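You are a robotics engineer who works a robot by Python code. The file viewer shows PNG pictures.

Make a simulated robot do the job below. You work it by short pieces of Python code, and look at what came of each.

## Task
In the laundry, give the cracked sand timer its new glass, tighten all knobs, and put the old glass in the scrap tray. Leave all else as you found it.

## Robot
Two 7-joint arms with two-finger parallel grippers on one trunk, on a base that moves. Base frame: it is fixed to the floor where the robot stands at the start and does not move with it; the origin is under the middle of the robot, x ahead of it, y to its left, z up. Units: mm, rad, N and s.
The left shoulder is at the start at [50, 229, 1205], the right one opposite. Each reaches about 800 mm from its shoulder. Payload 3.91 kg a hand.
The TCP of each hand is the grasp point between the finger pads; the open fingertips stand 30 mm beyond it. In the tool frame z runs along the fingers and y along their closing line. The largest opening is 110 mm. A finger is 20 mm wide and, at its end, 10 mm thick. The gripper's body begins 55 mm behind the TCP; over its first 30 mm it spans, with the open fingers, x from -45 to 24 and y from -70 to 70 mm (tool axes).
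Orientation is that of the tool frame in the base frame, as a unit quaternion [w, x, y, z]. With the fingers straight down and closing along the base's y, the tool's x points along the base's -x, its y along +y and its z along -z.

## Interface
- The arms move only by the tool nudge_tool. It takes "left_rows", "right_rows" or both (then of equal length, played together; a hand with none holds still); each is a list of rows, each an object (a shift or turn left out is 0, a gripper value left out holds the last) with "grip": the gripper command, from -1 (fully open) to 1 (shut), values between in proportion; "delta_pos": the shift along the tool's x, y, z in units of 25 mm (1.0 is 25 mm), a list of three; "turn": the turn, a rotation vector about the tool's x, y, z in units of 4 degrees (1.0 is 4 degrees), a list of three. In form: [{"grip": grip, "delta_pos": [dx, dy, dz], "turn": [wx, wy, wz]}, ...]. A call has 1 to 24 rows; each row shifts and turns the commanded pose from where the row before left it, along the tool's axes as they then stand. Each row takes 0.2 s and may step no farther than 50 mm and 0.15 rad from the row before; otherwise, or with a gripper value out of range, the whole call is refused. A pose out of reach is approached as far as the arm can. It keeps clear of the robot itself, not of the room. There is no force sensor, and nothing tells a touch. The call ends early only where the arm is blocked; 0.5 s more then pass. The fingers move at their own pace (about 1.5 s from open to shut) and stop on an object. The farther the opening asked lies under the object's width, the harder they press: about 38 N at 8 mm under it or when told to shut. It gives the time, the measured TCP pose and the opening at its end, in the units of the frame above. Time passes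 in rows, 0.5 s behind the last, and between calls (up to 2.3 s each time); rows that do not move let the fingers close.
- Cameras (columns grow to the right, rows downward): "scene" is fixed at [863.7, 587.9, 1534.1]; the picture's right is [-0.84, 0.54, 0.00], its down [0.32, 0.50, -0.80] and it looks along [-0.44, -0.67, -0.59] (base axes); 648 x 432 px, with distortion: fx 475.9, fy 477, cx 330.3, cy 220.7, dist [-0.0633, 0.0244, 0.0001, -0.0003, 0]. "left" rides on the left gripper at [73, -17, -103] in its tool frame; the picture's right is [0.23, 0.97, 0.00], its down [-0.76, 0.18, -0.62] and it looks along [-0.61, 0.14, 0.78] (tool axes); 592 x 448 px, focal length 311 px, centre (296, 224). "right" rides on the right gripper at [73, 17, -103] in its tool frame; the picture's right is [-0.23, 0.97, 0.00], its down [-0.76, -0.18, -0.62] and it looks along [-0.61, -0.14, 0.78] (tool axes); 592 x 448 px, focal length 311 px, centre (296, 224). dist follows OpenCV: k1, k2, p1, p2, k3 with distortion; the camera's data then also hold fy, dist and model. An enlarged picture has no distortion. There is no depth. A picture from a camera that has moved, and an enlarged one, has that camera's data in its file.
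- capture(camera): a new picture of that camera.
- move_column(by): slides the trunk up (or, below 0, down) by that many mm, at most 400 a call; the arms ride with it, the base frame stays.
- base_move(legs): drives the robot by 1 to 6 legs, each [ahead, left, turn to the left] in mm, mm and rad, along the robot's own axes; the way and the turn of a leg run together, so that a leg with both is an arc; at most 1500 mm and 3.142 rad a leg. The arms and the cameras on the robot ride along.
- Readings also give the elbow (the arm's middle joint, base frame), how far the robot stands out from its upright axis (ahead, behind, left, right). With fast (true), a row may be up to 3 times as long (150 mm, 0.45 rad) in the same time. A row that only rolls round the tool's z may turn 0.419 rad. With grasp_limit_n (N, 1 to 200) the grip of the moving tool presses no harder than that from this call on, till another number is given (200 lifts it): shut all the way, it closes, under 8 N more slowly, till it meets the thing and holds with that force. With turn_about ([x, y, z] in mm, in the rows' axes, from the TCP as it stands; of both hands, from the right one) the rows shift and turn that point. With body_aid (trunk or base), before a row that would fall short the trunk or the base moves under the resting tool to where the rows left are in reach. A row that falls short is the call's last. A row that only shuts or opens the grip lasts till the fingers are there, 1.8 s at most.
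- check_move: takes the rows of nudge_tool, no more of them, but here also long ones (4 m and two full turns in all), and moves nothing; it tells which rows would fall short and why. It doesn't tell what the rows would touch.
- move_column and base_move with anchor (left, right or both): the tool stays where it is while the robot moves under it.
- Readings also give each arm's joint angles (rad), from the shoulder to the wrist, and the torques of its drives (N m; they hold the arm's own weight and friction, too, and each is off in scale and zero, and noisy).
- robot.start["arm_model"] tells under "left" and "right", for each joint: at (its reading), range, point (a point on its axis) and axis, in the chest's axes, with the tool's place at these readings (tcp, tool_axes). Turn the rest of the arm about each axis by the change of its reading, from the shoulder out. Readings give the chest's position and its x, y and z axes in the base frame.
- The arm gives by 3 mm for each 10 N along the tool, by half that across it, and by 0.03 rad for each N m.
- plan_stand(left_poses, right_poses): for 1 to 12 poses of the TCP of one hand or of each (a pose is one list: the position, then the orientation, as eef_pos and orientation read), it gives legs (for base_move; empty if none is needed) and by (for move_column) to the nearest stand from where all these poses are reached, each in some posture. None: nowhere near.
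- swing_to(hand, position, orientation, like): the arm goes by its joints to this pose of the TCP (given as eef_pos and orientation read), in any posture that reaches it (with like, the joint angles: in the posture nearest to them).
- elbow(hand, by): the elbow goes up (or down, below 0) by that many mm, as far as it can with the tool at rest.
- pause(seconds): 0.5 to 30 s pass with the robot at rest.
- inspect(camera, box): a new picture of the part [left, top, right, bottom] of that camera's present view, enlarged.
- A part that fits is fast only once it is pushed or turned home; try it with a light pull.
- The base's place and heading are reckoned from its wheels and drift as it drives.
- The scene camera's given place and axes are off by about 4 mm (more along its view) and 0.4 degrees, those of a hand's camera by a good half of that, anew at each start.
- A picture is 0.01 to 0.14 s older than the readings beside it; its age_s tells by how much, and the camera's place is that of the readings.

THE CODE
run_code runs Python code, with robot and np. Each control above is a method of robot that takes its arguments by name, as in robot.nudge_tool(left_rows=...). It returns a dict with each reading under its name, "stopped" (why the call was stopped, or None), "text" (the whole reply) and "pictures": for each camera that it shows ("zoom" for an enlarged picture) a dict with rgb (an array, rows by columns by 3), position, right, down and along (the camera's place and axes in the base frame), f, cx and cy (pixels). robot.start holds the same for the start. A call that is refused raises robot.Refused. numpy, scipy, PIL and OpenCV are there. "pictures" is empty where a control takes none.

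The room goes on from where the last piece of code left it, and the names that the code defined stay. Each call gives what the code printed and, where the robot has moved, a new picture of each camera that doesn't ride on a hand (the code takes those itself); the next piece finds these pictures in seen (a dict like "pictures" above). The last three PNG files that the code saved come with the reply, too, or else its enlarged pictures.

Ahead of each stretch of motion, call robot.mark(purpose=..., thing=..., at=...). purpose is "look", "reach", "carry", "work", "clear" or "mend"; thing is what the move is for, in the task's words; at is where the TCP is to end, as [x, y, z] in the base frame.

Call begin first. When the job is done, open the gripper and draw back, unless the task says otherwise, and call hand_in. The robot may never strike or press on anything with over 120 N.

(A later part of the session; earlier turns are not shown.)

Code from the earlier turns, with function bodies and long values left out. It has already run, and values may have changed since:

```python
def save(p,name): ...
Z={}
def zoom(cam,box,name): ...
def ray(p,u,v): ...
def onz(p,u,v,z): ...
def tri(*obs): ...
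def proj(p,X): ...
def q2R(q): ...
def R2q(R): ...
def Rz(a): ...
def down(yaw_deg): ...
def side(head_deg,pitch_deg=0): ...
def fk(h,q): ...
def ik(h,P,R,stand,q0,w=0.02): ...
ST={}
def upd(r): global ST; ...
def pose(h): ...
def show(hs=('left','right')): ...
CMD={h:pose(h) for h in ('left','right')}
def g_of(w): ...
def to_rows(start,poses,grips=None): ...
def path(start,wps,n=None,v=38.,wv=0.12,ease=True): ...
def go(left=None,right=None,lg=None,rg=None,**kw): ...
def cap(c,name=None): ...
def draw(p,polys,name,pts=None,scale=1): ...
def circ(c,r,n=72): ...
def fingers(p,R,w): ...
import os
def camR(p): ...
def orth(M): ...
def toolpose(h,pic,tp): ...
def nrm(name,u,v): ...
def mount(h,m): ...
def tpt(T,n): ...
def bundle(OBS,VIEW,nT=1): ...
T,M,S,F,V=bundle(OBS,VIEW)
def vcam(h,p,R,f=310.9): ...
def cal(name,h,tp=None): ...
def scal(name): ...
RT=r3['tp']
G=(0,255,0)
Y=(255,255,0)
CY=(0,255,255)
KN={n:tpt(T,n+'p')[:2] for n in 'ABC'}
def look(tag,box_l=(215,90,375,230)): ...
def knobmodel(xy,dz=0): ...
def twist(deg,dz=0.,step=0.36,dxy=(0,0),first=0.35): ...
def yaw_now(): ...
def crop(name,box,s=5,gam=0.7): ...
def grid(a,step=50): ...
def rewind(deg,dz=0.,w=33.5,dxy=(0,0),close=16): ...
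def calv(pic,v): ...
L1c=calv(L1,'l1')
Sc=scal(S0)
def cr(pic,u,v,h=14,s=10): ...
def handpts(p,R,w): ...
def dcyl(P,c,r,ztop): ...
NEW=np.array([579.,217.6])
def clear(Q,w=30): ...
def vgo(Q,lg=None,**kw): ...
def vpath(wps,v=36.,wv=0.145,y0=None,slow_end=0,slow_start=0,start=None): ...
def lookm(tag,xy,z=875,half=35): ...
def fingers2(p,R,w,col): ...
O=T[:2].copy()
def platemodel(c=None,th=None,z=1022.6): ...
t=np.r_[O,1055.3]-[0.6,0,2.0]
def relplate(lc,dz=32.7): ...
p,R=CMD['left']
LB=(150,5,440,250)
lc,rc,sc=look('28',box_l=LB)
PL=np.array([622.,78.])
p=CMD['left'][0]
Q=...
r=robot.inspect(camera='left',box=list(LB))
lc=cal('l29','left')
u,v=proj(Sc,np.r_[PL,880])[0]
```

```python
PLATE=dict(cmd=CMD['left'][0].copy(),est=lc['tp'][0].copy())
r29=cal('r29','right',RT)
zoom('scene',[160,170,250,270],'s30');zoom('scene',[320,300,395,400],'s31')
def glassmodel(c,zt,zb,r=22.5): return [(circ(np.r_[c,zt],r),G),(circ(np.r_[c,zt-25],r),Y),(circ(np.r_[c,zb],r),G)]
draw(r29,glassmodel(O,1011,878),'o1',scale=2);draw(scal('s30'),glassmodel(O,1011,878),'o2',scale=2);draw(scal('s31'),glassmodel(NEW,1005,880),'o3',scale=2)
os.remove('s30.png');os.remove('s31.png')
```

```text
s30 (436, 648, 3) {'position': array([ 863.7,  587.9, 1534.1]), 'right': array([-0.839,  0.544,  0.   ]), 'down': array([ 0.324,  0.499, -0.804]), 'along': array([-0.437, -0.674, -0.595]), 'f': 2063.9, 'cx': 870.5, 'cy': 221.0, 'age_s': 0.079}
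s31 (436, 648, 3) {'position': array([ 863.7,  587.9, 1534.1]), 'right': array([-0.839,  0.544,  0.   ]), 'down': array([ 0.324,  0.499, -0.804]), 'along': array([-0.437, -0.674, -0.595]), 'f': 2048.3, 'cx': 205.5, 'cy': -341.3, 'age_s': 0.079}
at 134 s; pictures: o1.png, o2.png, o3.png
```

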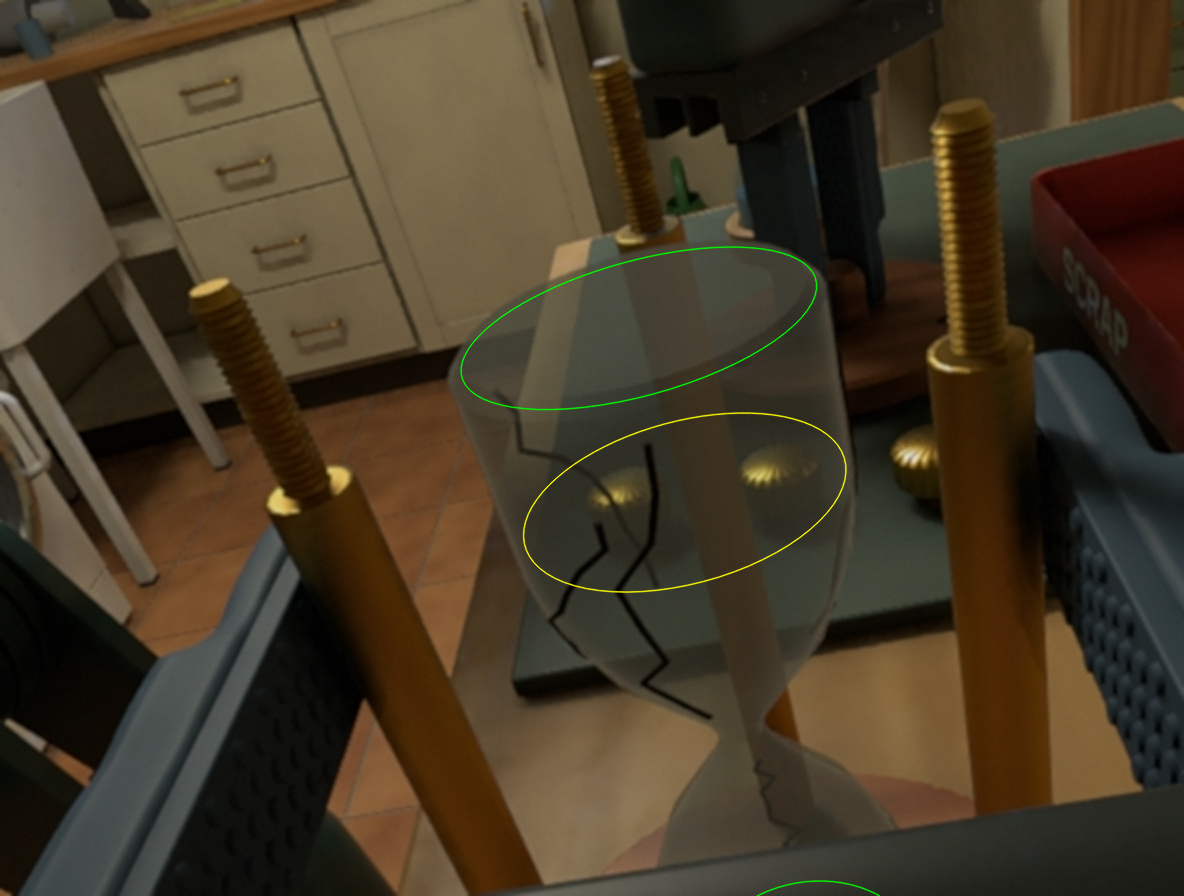

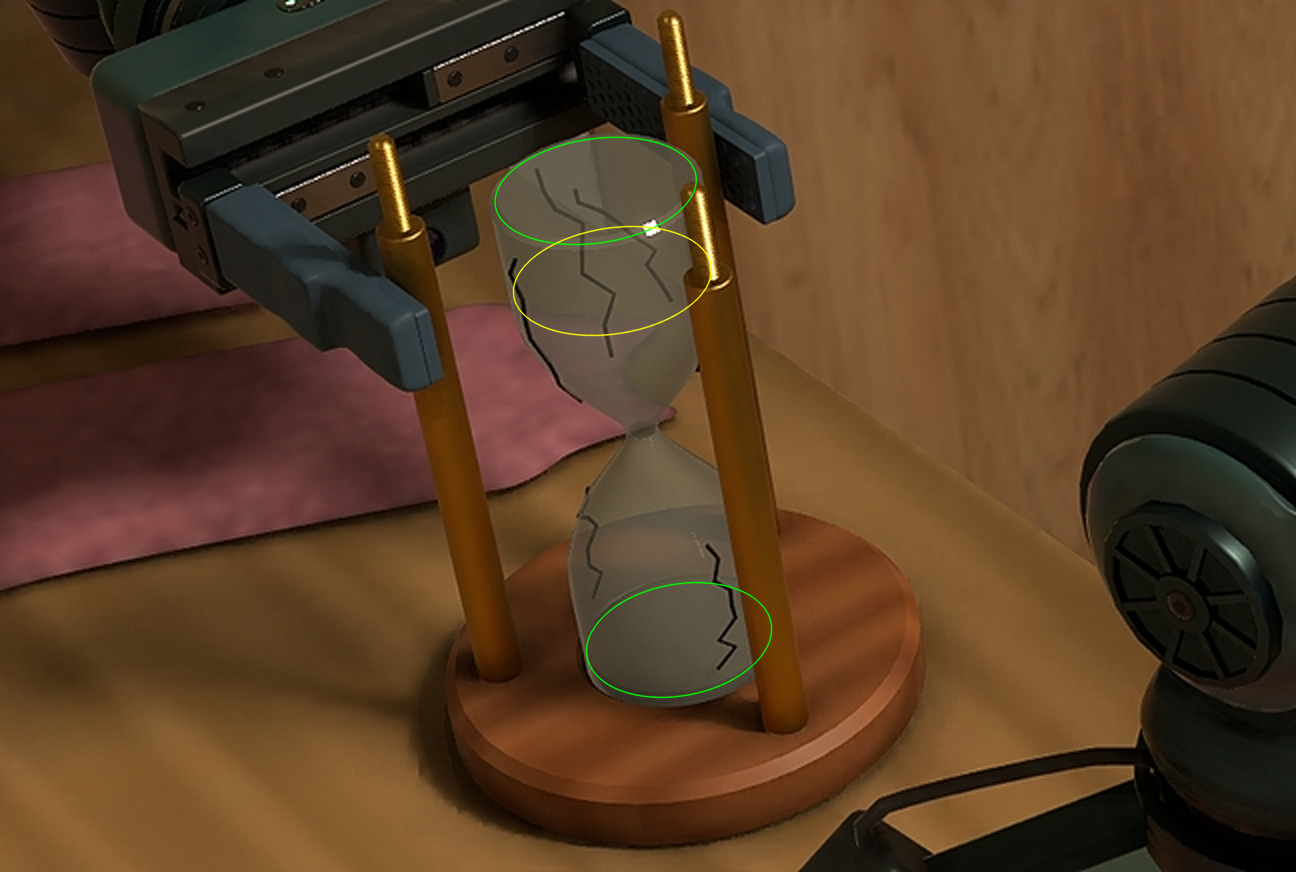

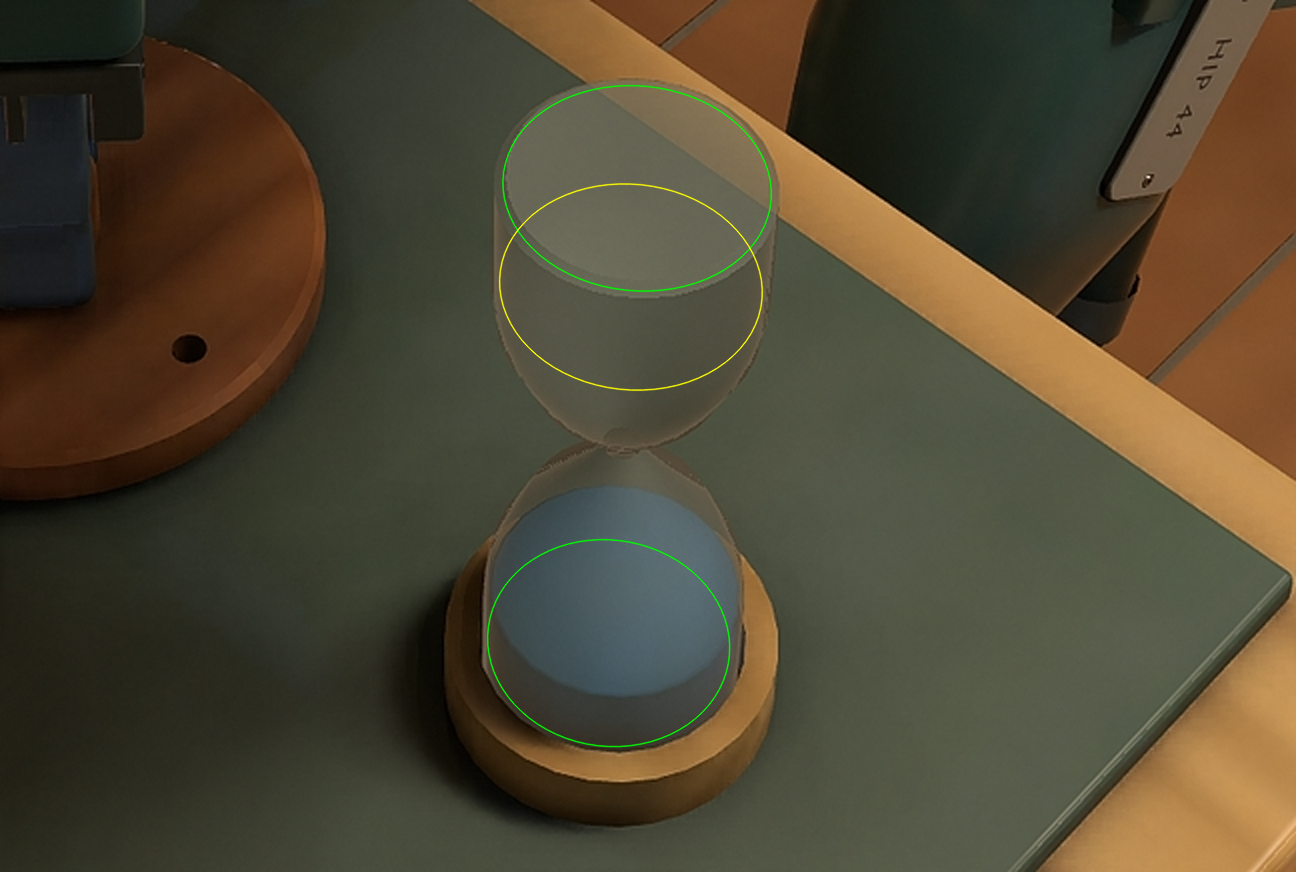

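```python
robot.mark(purpose='clear',thing='top plate of the sand timer',at=CMD['left'][0].tolist())
p,R=CMD['left']
r=go(left=[(p+[0,0,0.5],R)],lg=34)
YG=223.
Q=vpath([(PL[0],PL[1],945,150),(628,20,1040,172),(642,-110,1085,198),(O[0],O[1],1078,YG),(O[0],O[1],1066,YG)],slow_end=1.3)
cl=clear(Q,60);print(len(Q),cl);assert cl[1].min()>25
robot.mark(purpose='reach',thing='old glass',at=[O[0],O[1],1015.5])
r=vgo(Q,lg=[34,34]+[60]*(len(Q)-2))
GB=(170,20,430,230)
lc,rc,sc=look('32',box_l=GB)
def framemodel():
    o=[(circ(np.r_[O,878],25.3),Y),(circ(np.r_[O,878],55.5),Y)]
    for n in 'ABC': o+=[(circ(np.r_[KN[n],1031],2.3),CY),(circ(np.r_[KN[n],1007.6],5.7),CY)]
    return o
draw(lc,framemodel()+[(circ(np.r_[O,1011.3],24),G)],'o1',scale=2)
```

```text
left err [ 0.7 -1.   2. ] [0.0033, -0.003, 0.0016] open 33.6 q7 0.607 tq7 0.0
14 [[174. 169. 152. 134. 120. 105.  78.  43.  15.  12.  10.   7.   0.   0.]
 [ 45.  47.  73. 109. 141. 175. 210. 246. 277. 312. 350. 372. 368. 366.]]
  left err [-0.494 -1.911  0.4  ] [0.0026, -0.0011, -0.0006] open 59.8 q7 2.065 tq7 -0.02
left pose est - cmd [-0.979 -1.616  0.558]  right read [ 660.9 -256.5  988.8] 86.5 [0.554, -0.44, -0.554, -0.439]
at 137 s; pictures: scene, o1.png
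```

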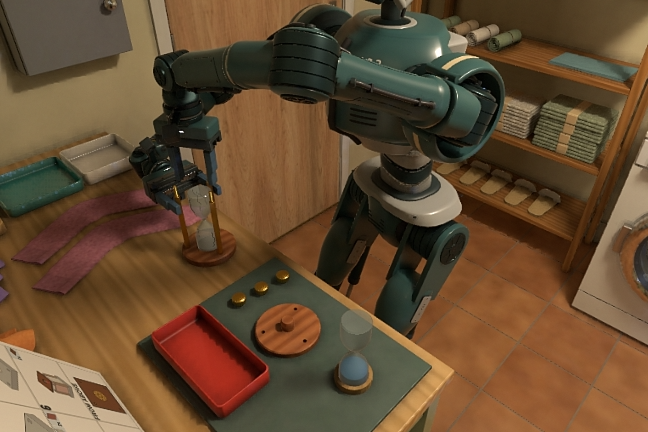

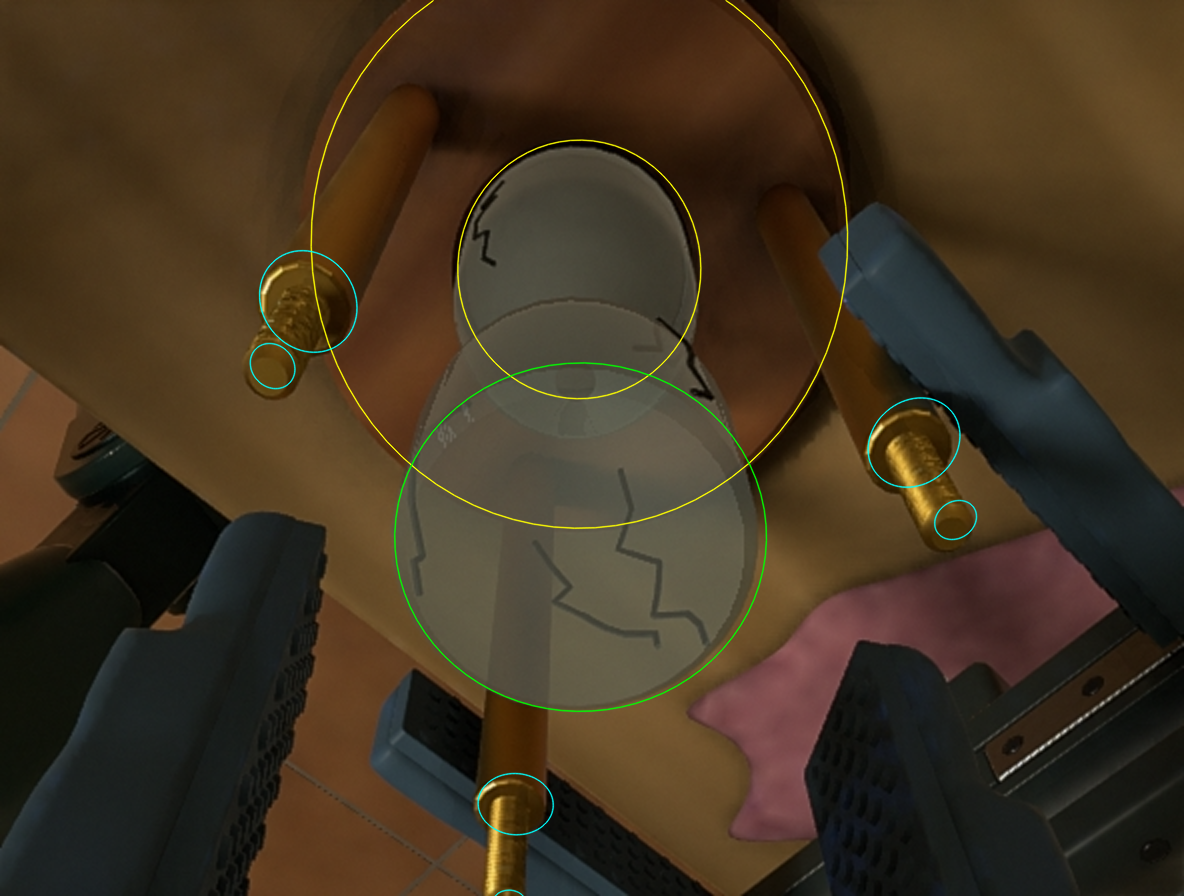

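```python
t=np.r_[O,1015.5]-[-0.7,-1.2,0.6]
r=vgo(vpath([(t[0],t[1],1045,YG),(t[0],t[1],t[2],YG)],v=15))
lc,rc,sc=look('33',box_l=GB)
p,R=lc['tp']
draw(lc,[(circ(np.r_[p[:2],1011.3],24),G),(circ(np.r_[p[:2],878],25.3),Y)],'o1',scale=2);save(rc,'o2.png');save(sc,'o3.png')
```

```text
left err [ 0.106 -0.311 -0.7  ] [0.0026, -0.0011, -0.0006] open 59.8 q7 2.087 tq7 0.03
left pose est - cmd [ 0.305 -0.737 -0.022]  right read [ 660.9 -256.5  988.8] 86.5 [-0.554, 0.44, 0.554, 0.44]
at 139 s; pictures: scene, o1.png, o2.png, o3.png
```

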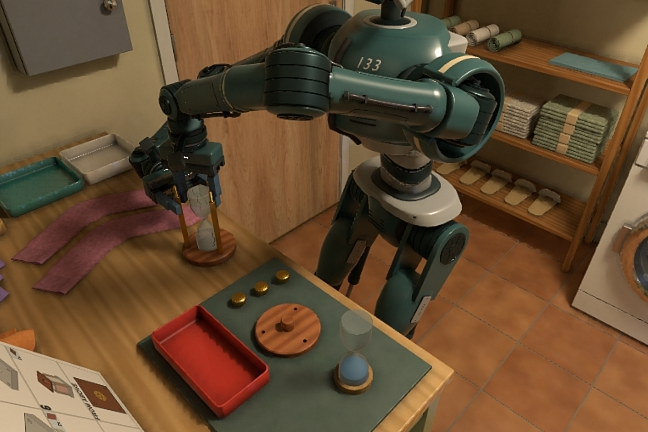

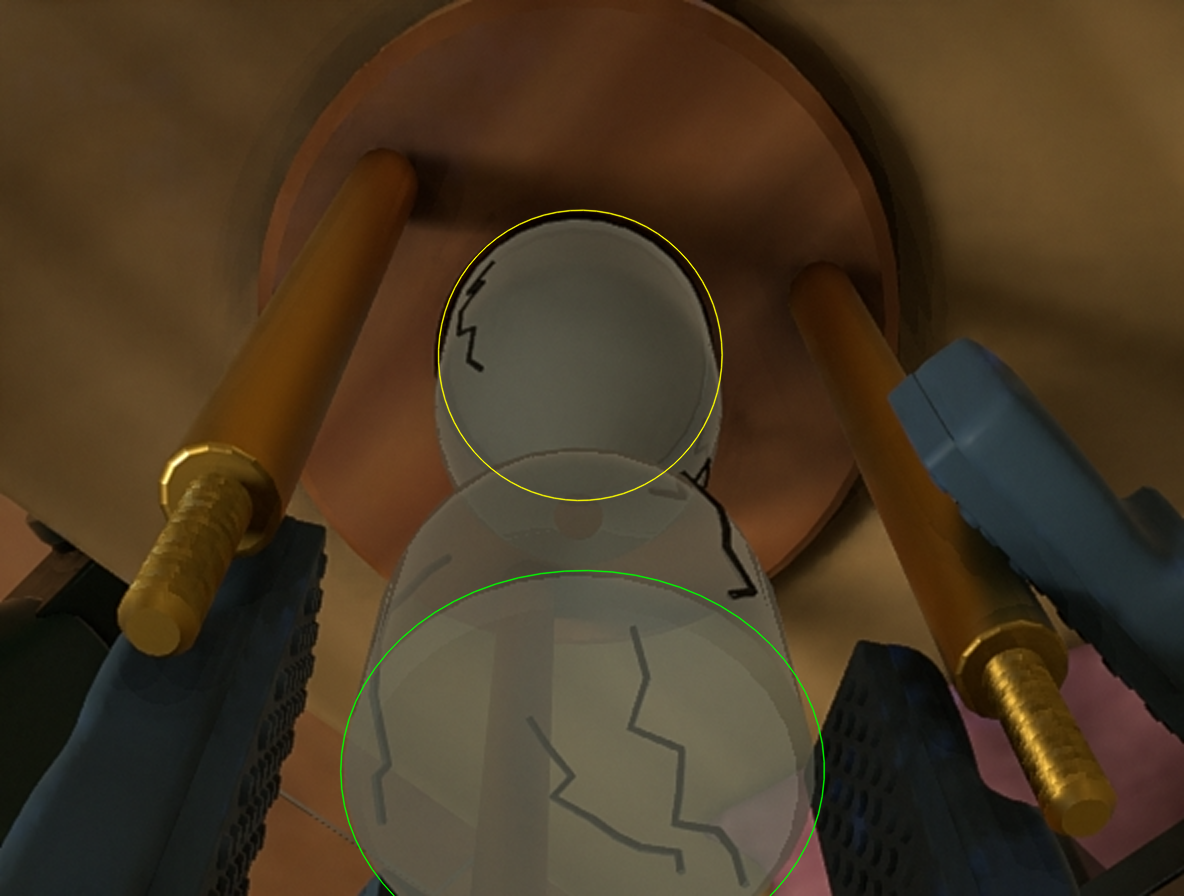

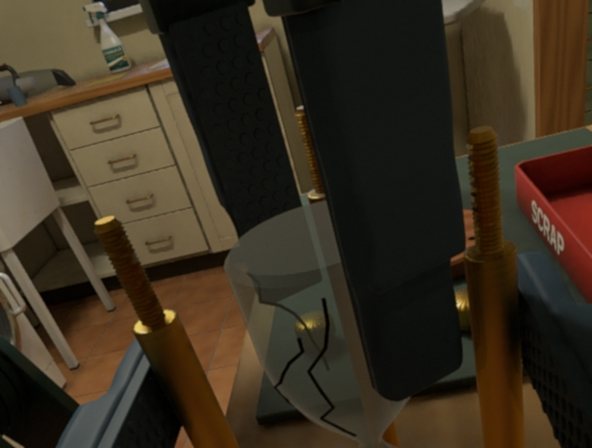

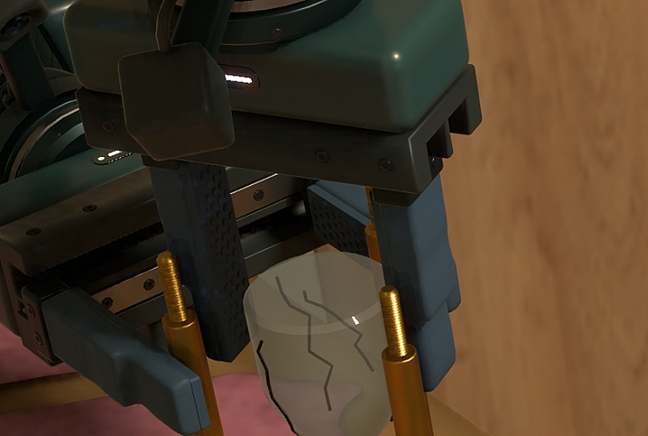

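```python
robot.mark(purpose='carry',thing='old glass',at=[764,70,1013])
r=go(left=[CMD['left']],lg=30,grasp_limit_n=10)
show()
lc,rc,sc=look('34',box_l=GB)
GREF=lc
p,R=lc['tp'];print(p)
draw(lc,[(circ(np.r_[p[:2],1011.3],24),G),(circ(np.r_[p[:2],878],25.3),Y)],'o1',scale=2)
TR=np.mean([onz(scal('s_tray'),*a,907) for a in [(292,35),(519,235),(355,371),(132,130)]],axis=0);print(TR)
print(tri((L1c,280,85),(scal('s_tray'),292,35)),tri((L1c,423,84),(scal('s_tray'),519,235)))
```

```text
left err [ 0.206 -0.311 -0.9  ] [0.0026, -0.0011, -0.0006] open 47.8 q7 2.087 tq7 0.01
left t 140.0 [ 654.9 -221.5 1014. ] z [0.001, 0.003, -1.0] x [0.732, 0.682, 0.003] open 47.8 
   q [ 1.918 -0.052 -1.99   1.438 -1.143  1.215  2.087] tq [12.06  2.22  5.13 -2.67  0.04 -0.02  0.01]
right t 140.0 [ 660.9 -256.5  988.8] z [-0.229, 0.974, 0.0] x [0.0, 0.0, 1.0] open 86.5 
   q [ 0.916  0.838 -1.292  1.454 -0.3    1.201 -1.855] tq [12.91  3.02  6.68  2.78  0.92  0.25 -0.1 ]
left pose est - cmd [ 0.398 -0.73  -0.224]  right read [ 660.9 -256.5  988.8] 86.5 [0.554, -0.439, -0.554, -0.439]
[ 655.092 -221.919 1014.676]
[764.258  71.408 907.   ]
(array([738.215, -39.652, 896.78 ]), [1.0, 1.0]) (array([692.49 , 145.876, 899.674]), [0.9, 0.9])
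at 140 s; pictures: scene, o1.png
```

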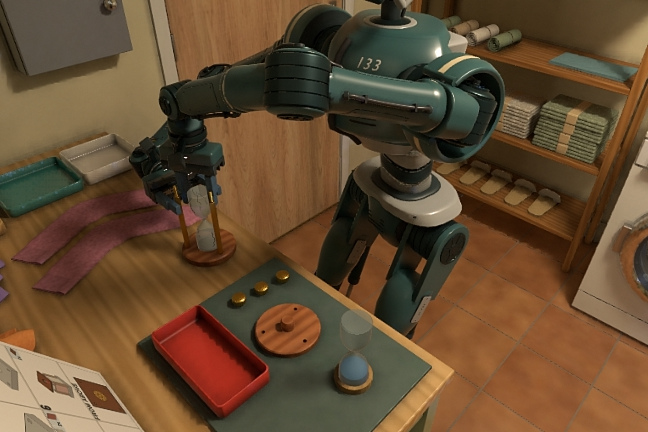

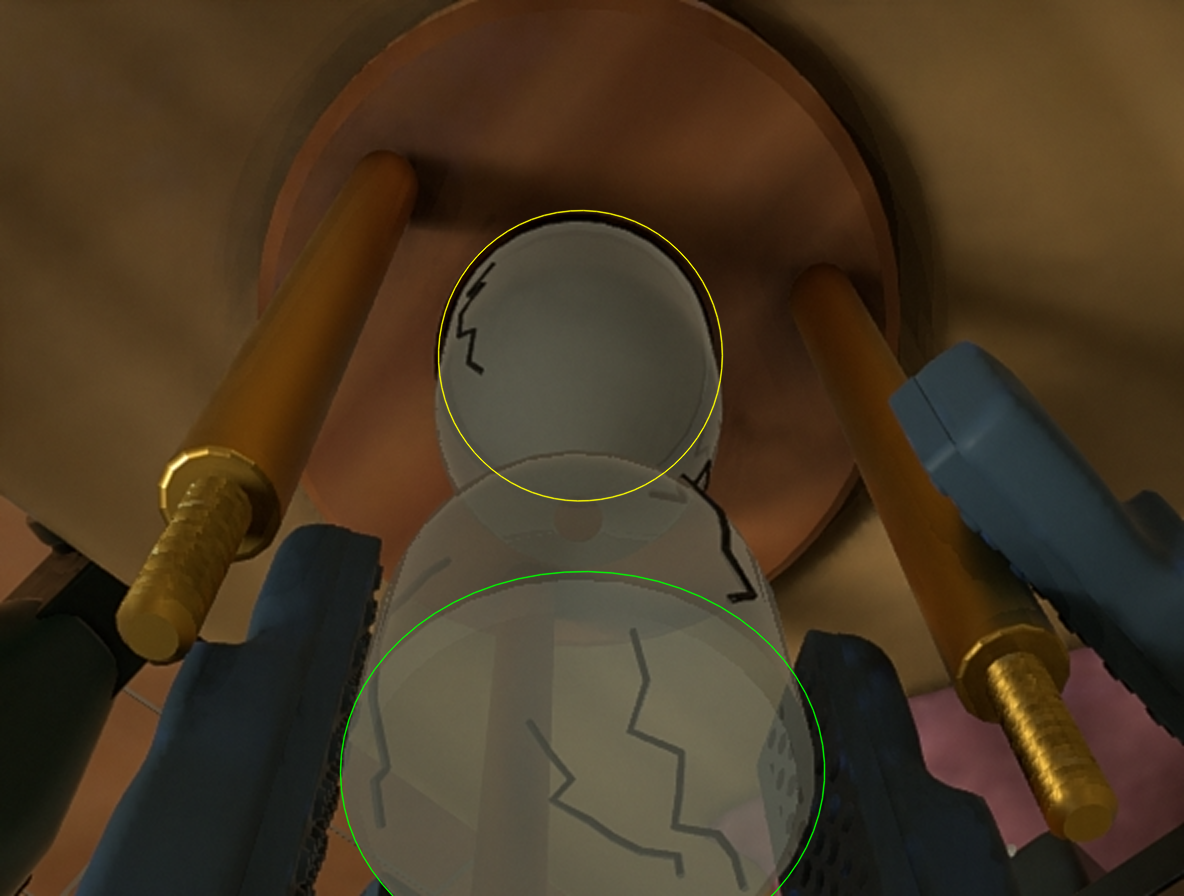

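```python
p=CMD['left'][0].copy();GCMD=p.copy()
Q=np.array([[p[0],p[1],p[2]+z,YG] for z in (3,10,24,48,80,114,146,168,178)])
r=vgo(Q)
show()
lc,rc,sc=look('35',box_l=GB)
zoom('scene',[140,95,270,275],'s35b');os.remove('s35b.png')
tp=lc['tp'][0]
draw(scal('s35b'),[(circ(tp-[0,0,3.3],24),G),(circ(tp-[0,0,141],24),G),(circ(np.r_[O,878],25.3),Y),(circ(np.r_[O,873],25.3),CY)],'o1',scale=2)
draw(rc,[(circ(tp-[0,0,141],24),G)],'o2')
draw(lc,[(circ(tp-[0,0,141],24),G),(circ(np.r_[O,878],25.3),Y)],'o3')
```

```text
left err [-1.194 -0.311  1.3  ] [0.0026, -0.0011, -0.0006] open 47.5 q7 1.974 tq7 0.03
left t 142.3 [ 653.5 -221.5 1194.2] z [0.001, 0.003, -1.0] x [0.732, 0.682, 0.003] open 47.5 
   q [ 2.161 -0.03  -1.775  1.26  -0.946  1.566  1.974] tq [11.75  4.26  4.8  -3.26  0.   -0.1   0.03]
right t 142.3 [ 660.9 -256.5  988.8] z [-0.229, 0.974, 0.0] x [0.0, 0.0, 1.0] open 86.5 
   q [ 0.916  0.838 -1.292  1.456 -0.3    1.201 -1.855] tq [13.05  3.47  6.55  2.87  0.79  0.17 -0.02]
left pose est - cmd [-0.291 -0.392  0.669]  right read [ 660.9 -256.5  988.8] 86.5 [-0.554, 0.439, 0.554, 0.439]
s35b (436, 648, 3) {'position': array([ 863.7,  587.9, 1534.1]), 'right': array([-0.839,  0.544,  0.   ]), 'down': array([ 0.324,  0.499, -0.804]), 'along': array([-0.437, -0.674, -0.595]), 'f': 1141.8, 'cx': 627.6, 'cy': 304.9, 'age_s': 0.104}
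at 142 s; pictures: scene, o1.png, o2.png, o3.png
```

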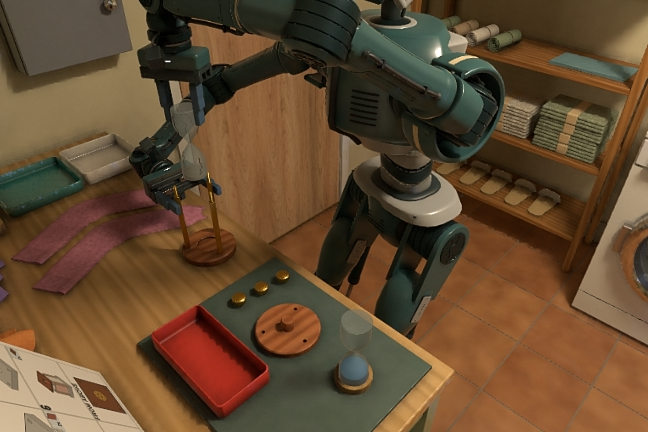

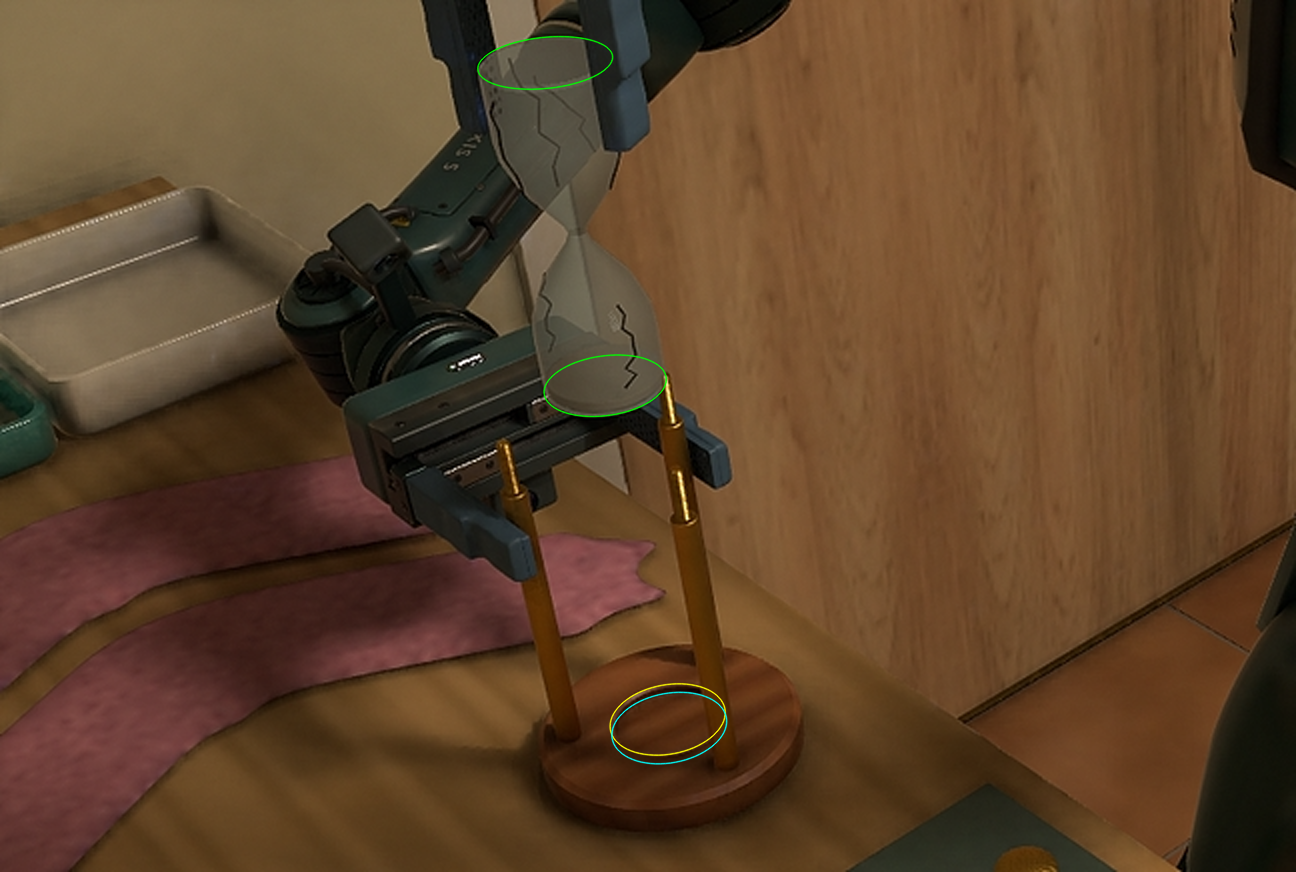

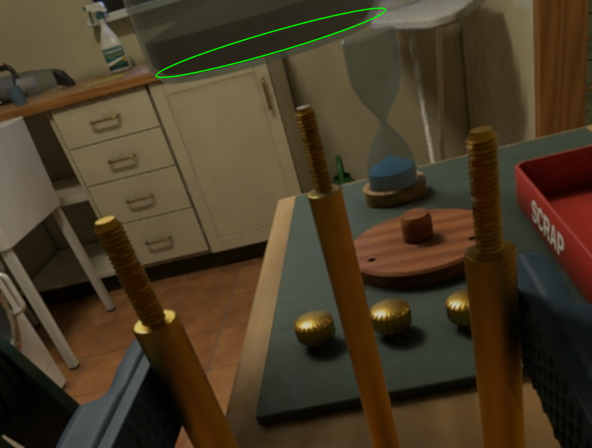

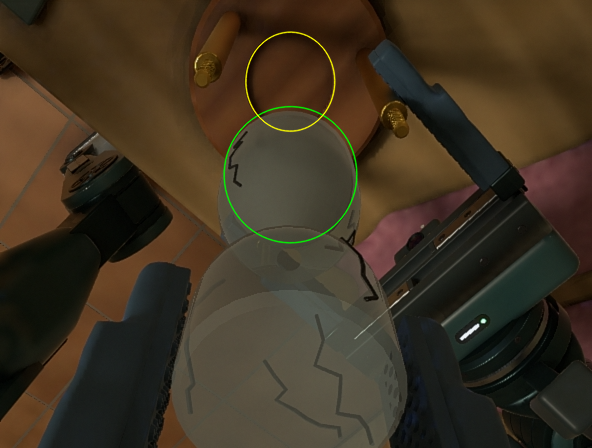

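```python
TRC=np.array([763.,69.])
Q=vpath([(680,-150,1192,YG),(735,0,1140,YG),(TRC[0]-1,TRC[1]-2,1065,YG),(TRC[0],TRC[1],1028,YG),(TRC[0],TRC[1],1010.8,YG)],slow_end=3,v=32)
print(Q[:,:3])
gb=Q[:,:3]-[0,0,141.5]
print([round(dcyl(circ(g,24),T[:2],50,1031)) for g in gb])
print(robot.check_move(left_rows=to_rows(CMD['left'],[(q[:3],down(q[3])) for q in Q]))['text'])
r=vgo(Q)
show(['left'])
Z['l36']=robot.inspect(camera='left',box=list(GB))['pictures']['zoom'];lc=cal('l36','left');print(lc['tp'][0])
Z['s36']=robot.inspect(camera='scene',box=[130,270,280,420])['pictures']['zoom']
Z['r36']=robot.inspect(camera='right',box=[380,0,560,170])['pictures']['zoom']
tp=lc['tp'][0]
draw(lc,[(circ(tp-[0,0,141],24),G)],'o1');save(Z['s36'],'o2.png');save(Z['r36'],'o3.png')
```

```text
[[ 660.693 -204.182 1192.839]
 [ 670.65  -176.105 1192.508]
 [ 680.532 -148.525 1191.96 ]
 [ 690.519 -120.781 1188.957]
 [ 700.631  -92.733 1182.222]
 [ 710.664  -65.088 1172.598]
 [ 720.418  -38.551 1160.928]
 [ 729.689  -13.83  1148.052]
 [ 738.523    9.013 1134.281]
 [ 748.266   33.517 1115.713]
 [ 756.935   54.927 1092.955]
 [ 761.805   66.583 1067.96 ]
 [ 762.891   68.784 1035.551]
 [ 763.      69.    1022.152]
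 [ 763.      69.    1015.243]
 [ 763.      69.    1011.445]
 [ 763.      69.    1010.8  ]]
[20, 20, 20, 38, 65, 93, 121, 148, 172, 199, 222, 234, 237, 237, 237, 237, 237]
every row is in reach
  left err [-0.4 -2.1  2.2] [0.0026, -0.0011, -0.0006] open 47.5 q7 1.484 tq7 0.01
left t 145.8 [ 762.6   66.9 1013. ] z [0.001, 0.003, -1.0] x [0.732, 0.682, 0.003] open 47.5 
   q [ 1.862  0.614 -2.037  1.442 -1.29   1.319  1.484] tq [11.32 -1.65  4.91 -1.92 -0.1  -0.34  0.01]
[ 762.418   67.359 1012.959]
at 146 s; pictures: scene, o1.png, o2.png, o3.png
```

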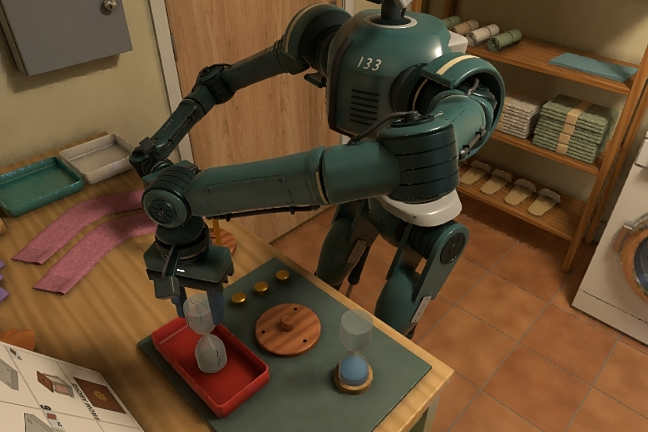

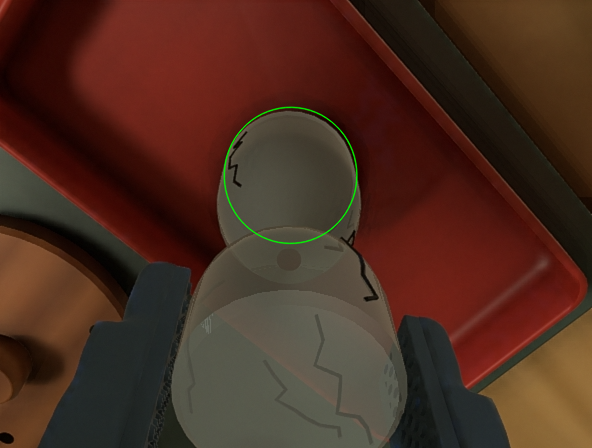

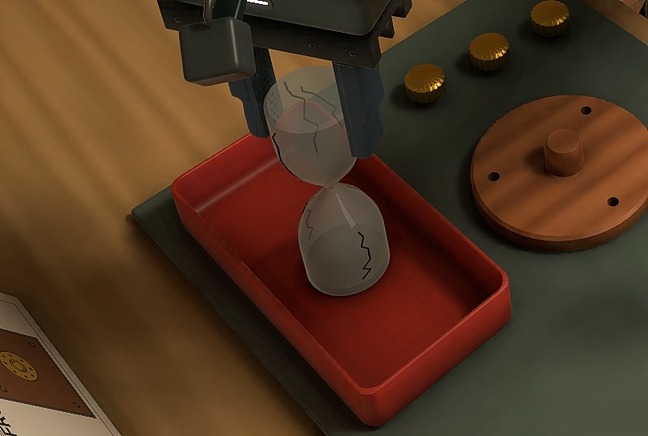

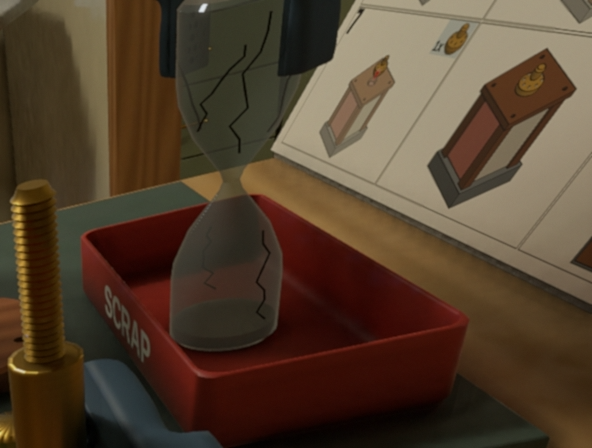

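```python
p,R=CMD['left']
robot.mark(purpose='clear',thing='old glass',at=(p+[0,0,45]).tolist())
r=go(left=[(p-[0,0,0.8],R),(p-[0,0,0.8],R)],lg=[None,64])
NEW=onz(scal('s31'),318.5,93.5,1006)[:2];print(NEW)
Q=vpath([(p[0],p[1],1048,YG),(725,100,1072,YG),(620,188,1070,YG),(NEW[0],NEW[1],1058,YG),(NEW[0],NEW[1],1048,YG)],slow_end=1.2,slow_start=2,v=34)
print(Q[:,:3])
print([round(dcyl(handpts(q[:3],down(q[3]),64),TRC,24,1010)) for q in Q]);print(clear(Q,64)[1])
robot.mark(purpose='reach',thing='new glass',at=[NEW[0],NEW[1],1010])
r=vgo(Q,lg=62)
Z['l37']=robot.inspect(camera='left',box=list(GB))['pictures']['zoom'];lc=cal('l37','left');print(lc['tp'][0],lc['tp'][0]-CMD['left'][0])
draw(lc,[(circ(np.r_[NEW,1006],24),G),(circ(np.r_[NEW,880],25.3),Y)],'o1',scale=2)
Z['s37']=robot.inspect(camera='scene',box=[130,270,280,420])['pictures']['zoom'];save(Z['s37'],'o2.png')
```

```text
left err [-0.9  0.6 -0.4] [0.0026, -0.0011, -0.0006] open 63.5 q7 1.485 tq7 0.06
[579.67  218.517]
[[ 763.      69.    1021.462]
 [ 763.      69.    1039.023]
 [ 758.83    72.385 1055.603]
 [ 732.596   93.762 1070.785]
 [ 708.706  113.617 1071.955]
 [ 684.828  133.954 1071.725]
 [ 660.436  154.743 1071.278]
 [ 635.893  175.211 1070.59 ]
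 [ 610.096  195.667 1068.84 ]
 [ 582.145  216.68  1060.533]
 [ 579.67   218.517 1052.694]
 [ 579.67   218.517 1048.   ]]
[10, 10, 16, 31, 32, 47, 74, 103, 135, 168, 170, 168]
[156. 165. 165. 135. 105.  76.  49.  33.  31.  23.  18.  14.]
  left err [-0.27  -1.017  1.4  ] [0.0033, -0.003, -0.0006] open 62.0 q7 1.424 tq7 0.08
[ 579.319  217.248 1049.885] [-0.351 -1.268  1.885]
at 149 s; pictures: scene, o1.png, o2.png
```

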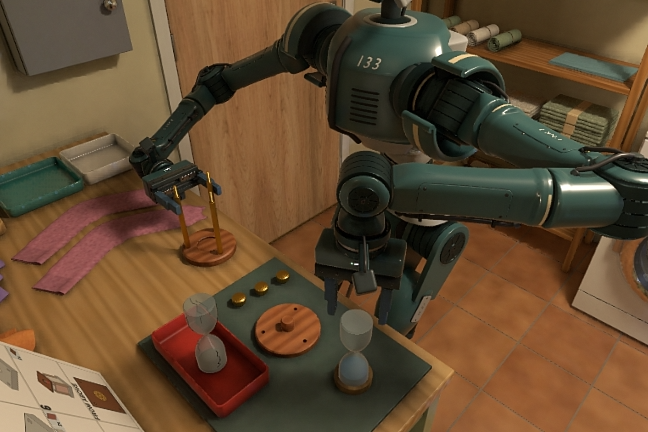

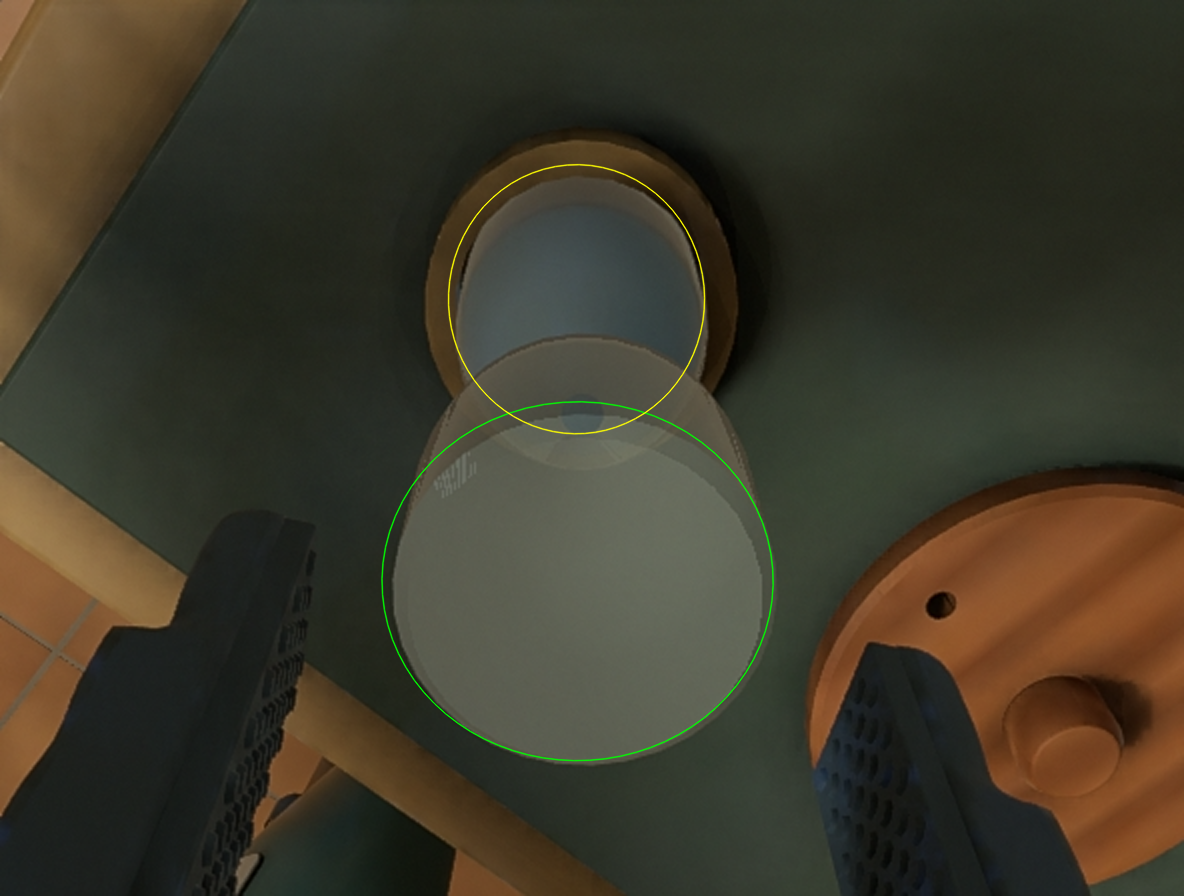

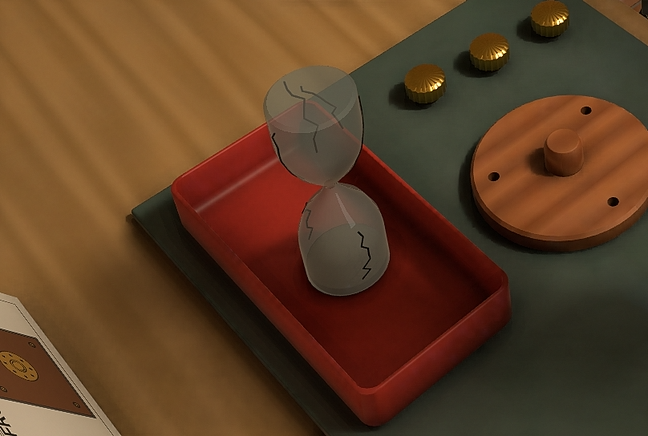

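```python
X,e=tri((lc,288.7,293),(scal('s31'),318.5,93.5));print(X,e)
Xl=onz(lc,288.7,293,1006);print(Xl)
# same relative reading for the old glass from above, as a reference
Xo=onz(Z['l32c'],289,269,1011.3);print(Xo)
off=lc['tp'][0]-CMD['left'][0]
t=np.r_[Xl[:2],1006+3.8]-off*[0.8,0.8,0.5]
r=vgo(vpath([(t[0],t[1],1030,YG),(t[0],t[1],t[2],YG)],v=13))
Z['l38']=robot.inspect(camera='left',box=list(GB))['pictures']['zoom'];lc=cal('l38','left');print(lc['tp'][0],lc['tp'][0]-CMD['left'][0])
p=lc['tp'][0]
draw(lc,[(circ(np.r_[p[:2],p[2]-3.4],24),G),(circ(np.r_[p[:2],p[2]-136.7],25.3),Y)],'o1',scale=2)
```

```text
[ 581.62   221.229 1009.736] [0.1, 0.1]
[ 580.513  219.804 1006.   ]
[ 654.812 -220.579 1011.3  ]
  left err [ 0.006 -0.519 -0.458] [0.0033, -0.003, -0.0006] open 62.0 q7 1.417 tq7 0.04
[ 581.378  219.743 1008.774] [ 0.585 -1.076 -0.084]
at 151 s; pictures: scene, o1.png
```

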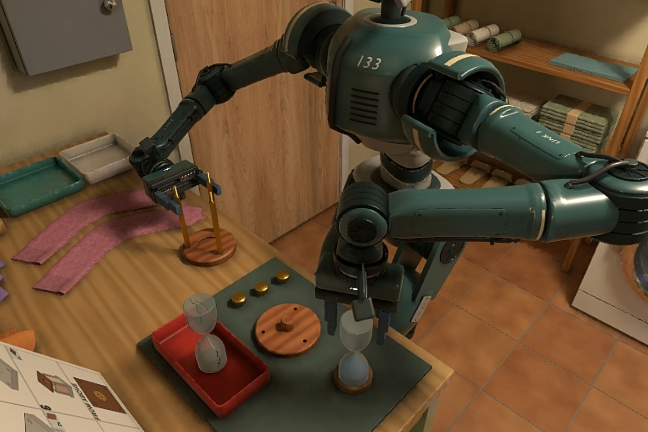

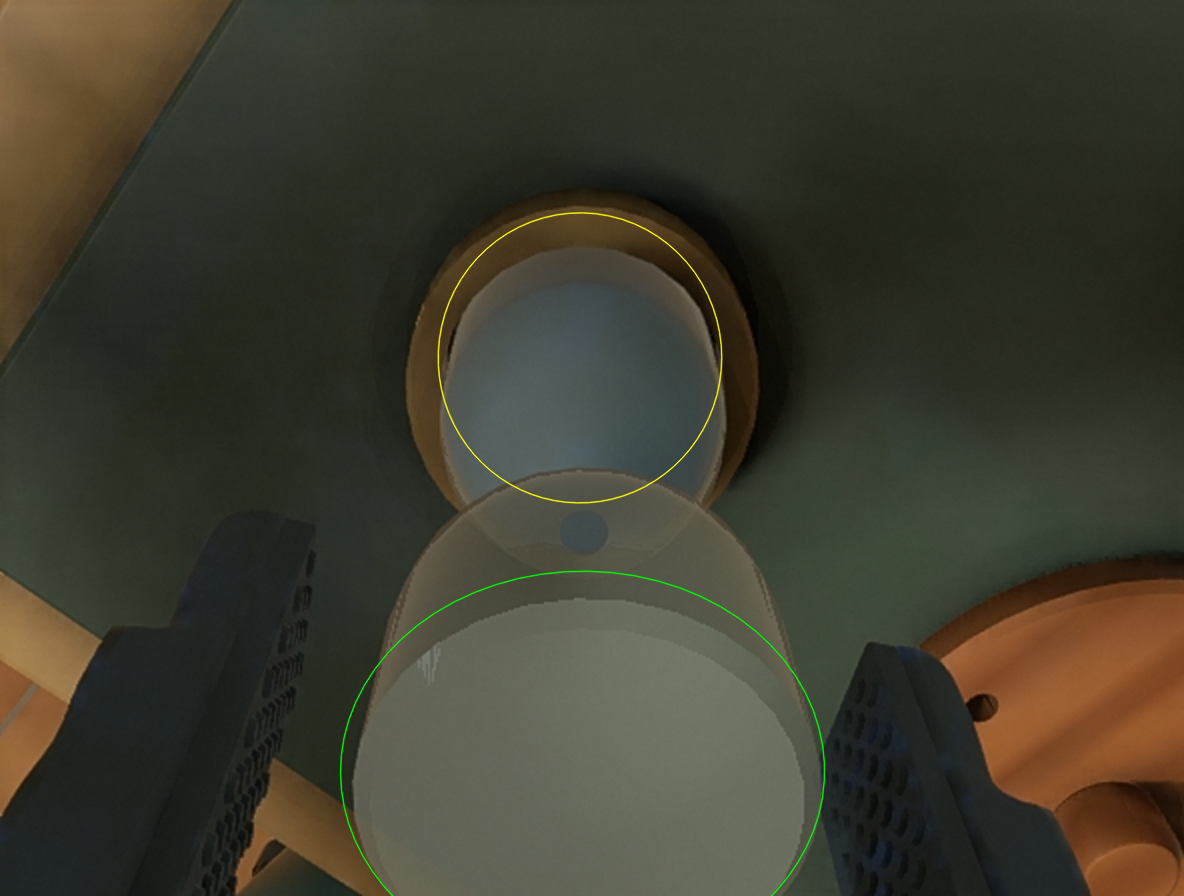

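```python
u,v=proj(vcam('right',*RT),np.r_[NEW,960])[0]
zoom('right',[int(u-66),int(max(0,v-50)),int(u+66),int(max(0,v-50)+100)],'r38');os.remove('r38.png')
r38=cal('r38','right',RT);p,R=lc['tp']
draw(r38,fingers2(p,R,62,(255,0,0))+[(circ(np.r_[p[:2],1006],24),G),(circ(np.r_[p[:2],880],24),G)],'o1',scale=2)
zoom('scene',[305,280,405,400],'s38');os.remove('s38.png')
draw(scal('s38'),fingers2(p,R,62,(255,0,0))+[(circ(np.r_[p[:2],1006],24),G),(circ(np.r_[p[:2],868],30.5),G)],'o2',scale=2)
```

```text
r38 (448, 592, 3) {'position': array([ 701.1, -353. , 1060.5]), 'right': array([ 0.948,  0.221, -0.228]), 'down': array([-0.033, -0.646, -0.762]), 'along': array([-0.316,  0.73 , -0.606]), 'f': 1392.7, 'cx': 219.8, 'cy': 999.0, 'age_s': 0.074}
s38 (436, 648, 3) {'position': array([ 863.7,  587.9, 1534.1]), 'right': array([-0.839,  0.544,  0.   ]), 'down': array([ 0.324,  0.499, -0.804]), 'along': array([-0.437, -0.674, -0.595]), 'f': 1710.2, 'cx': 234.2, 'cy': -213.0, 'age_s': 0.096}
at 151 s; pictures: o1.png, o2.png
```

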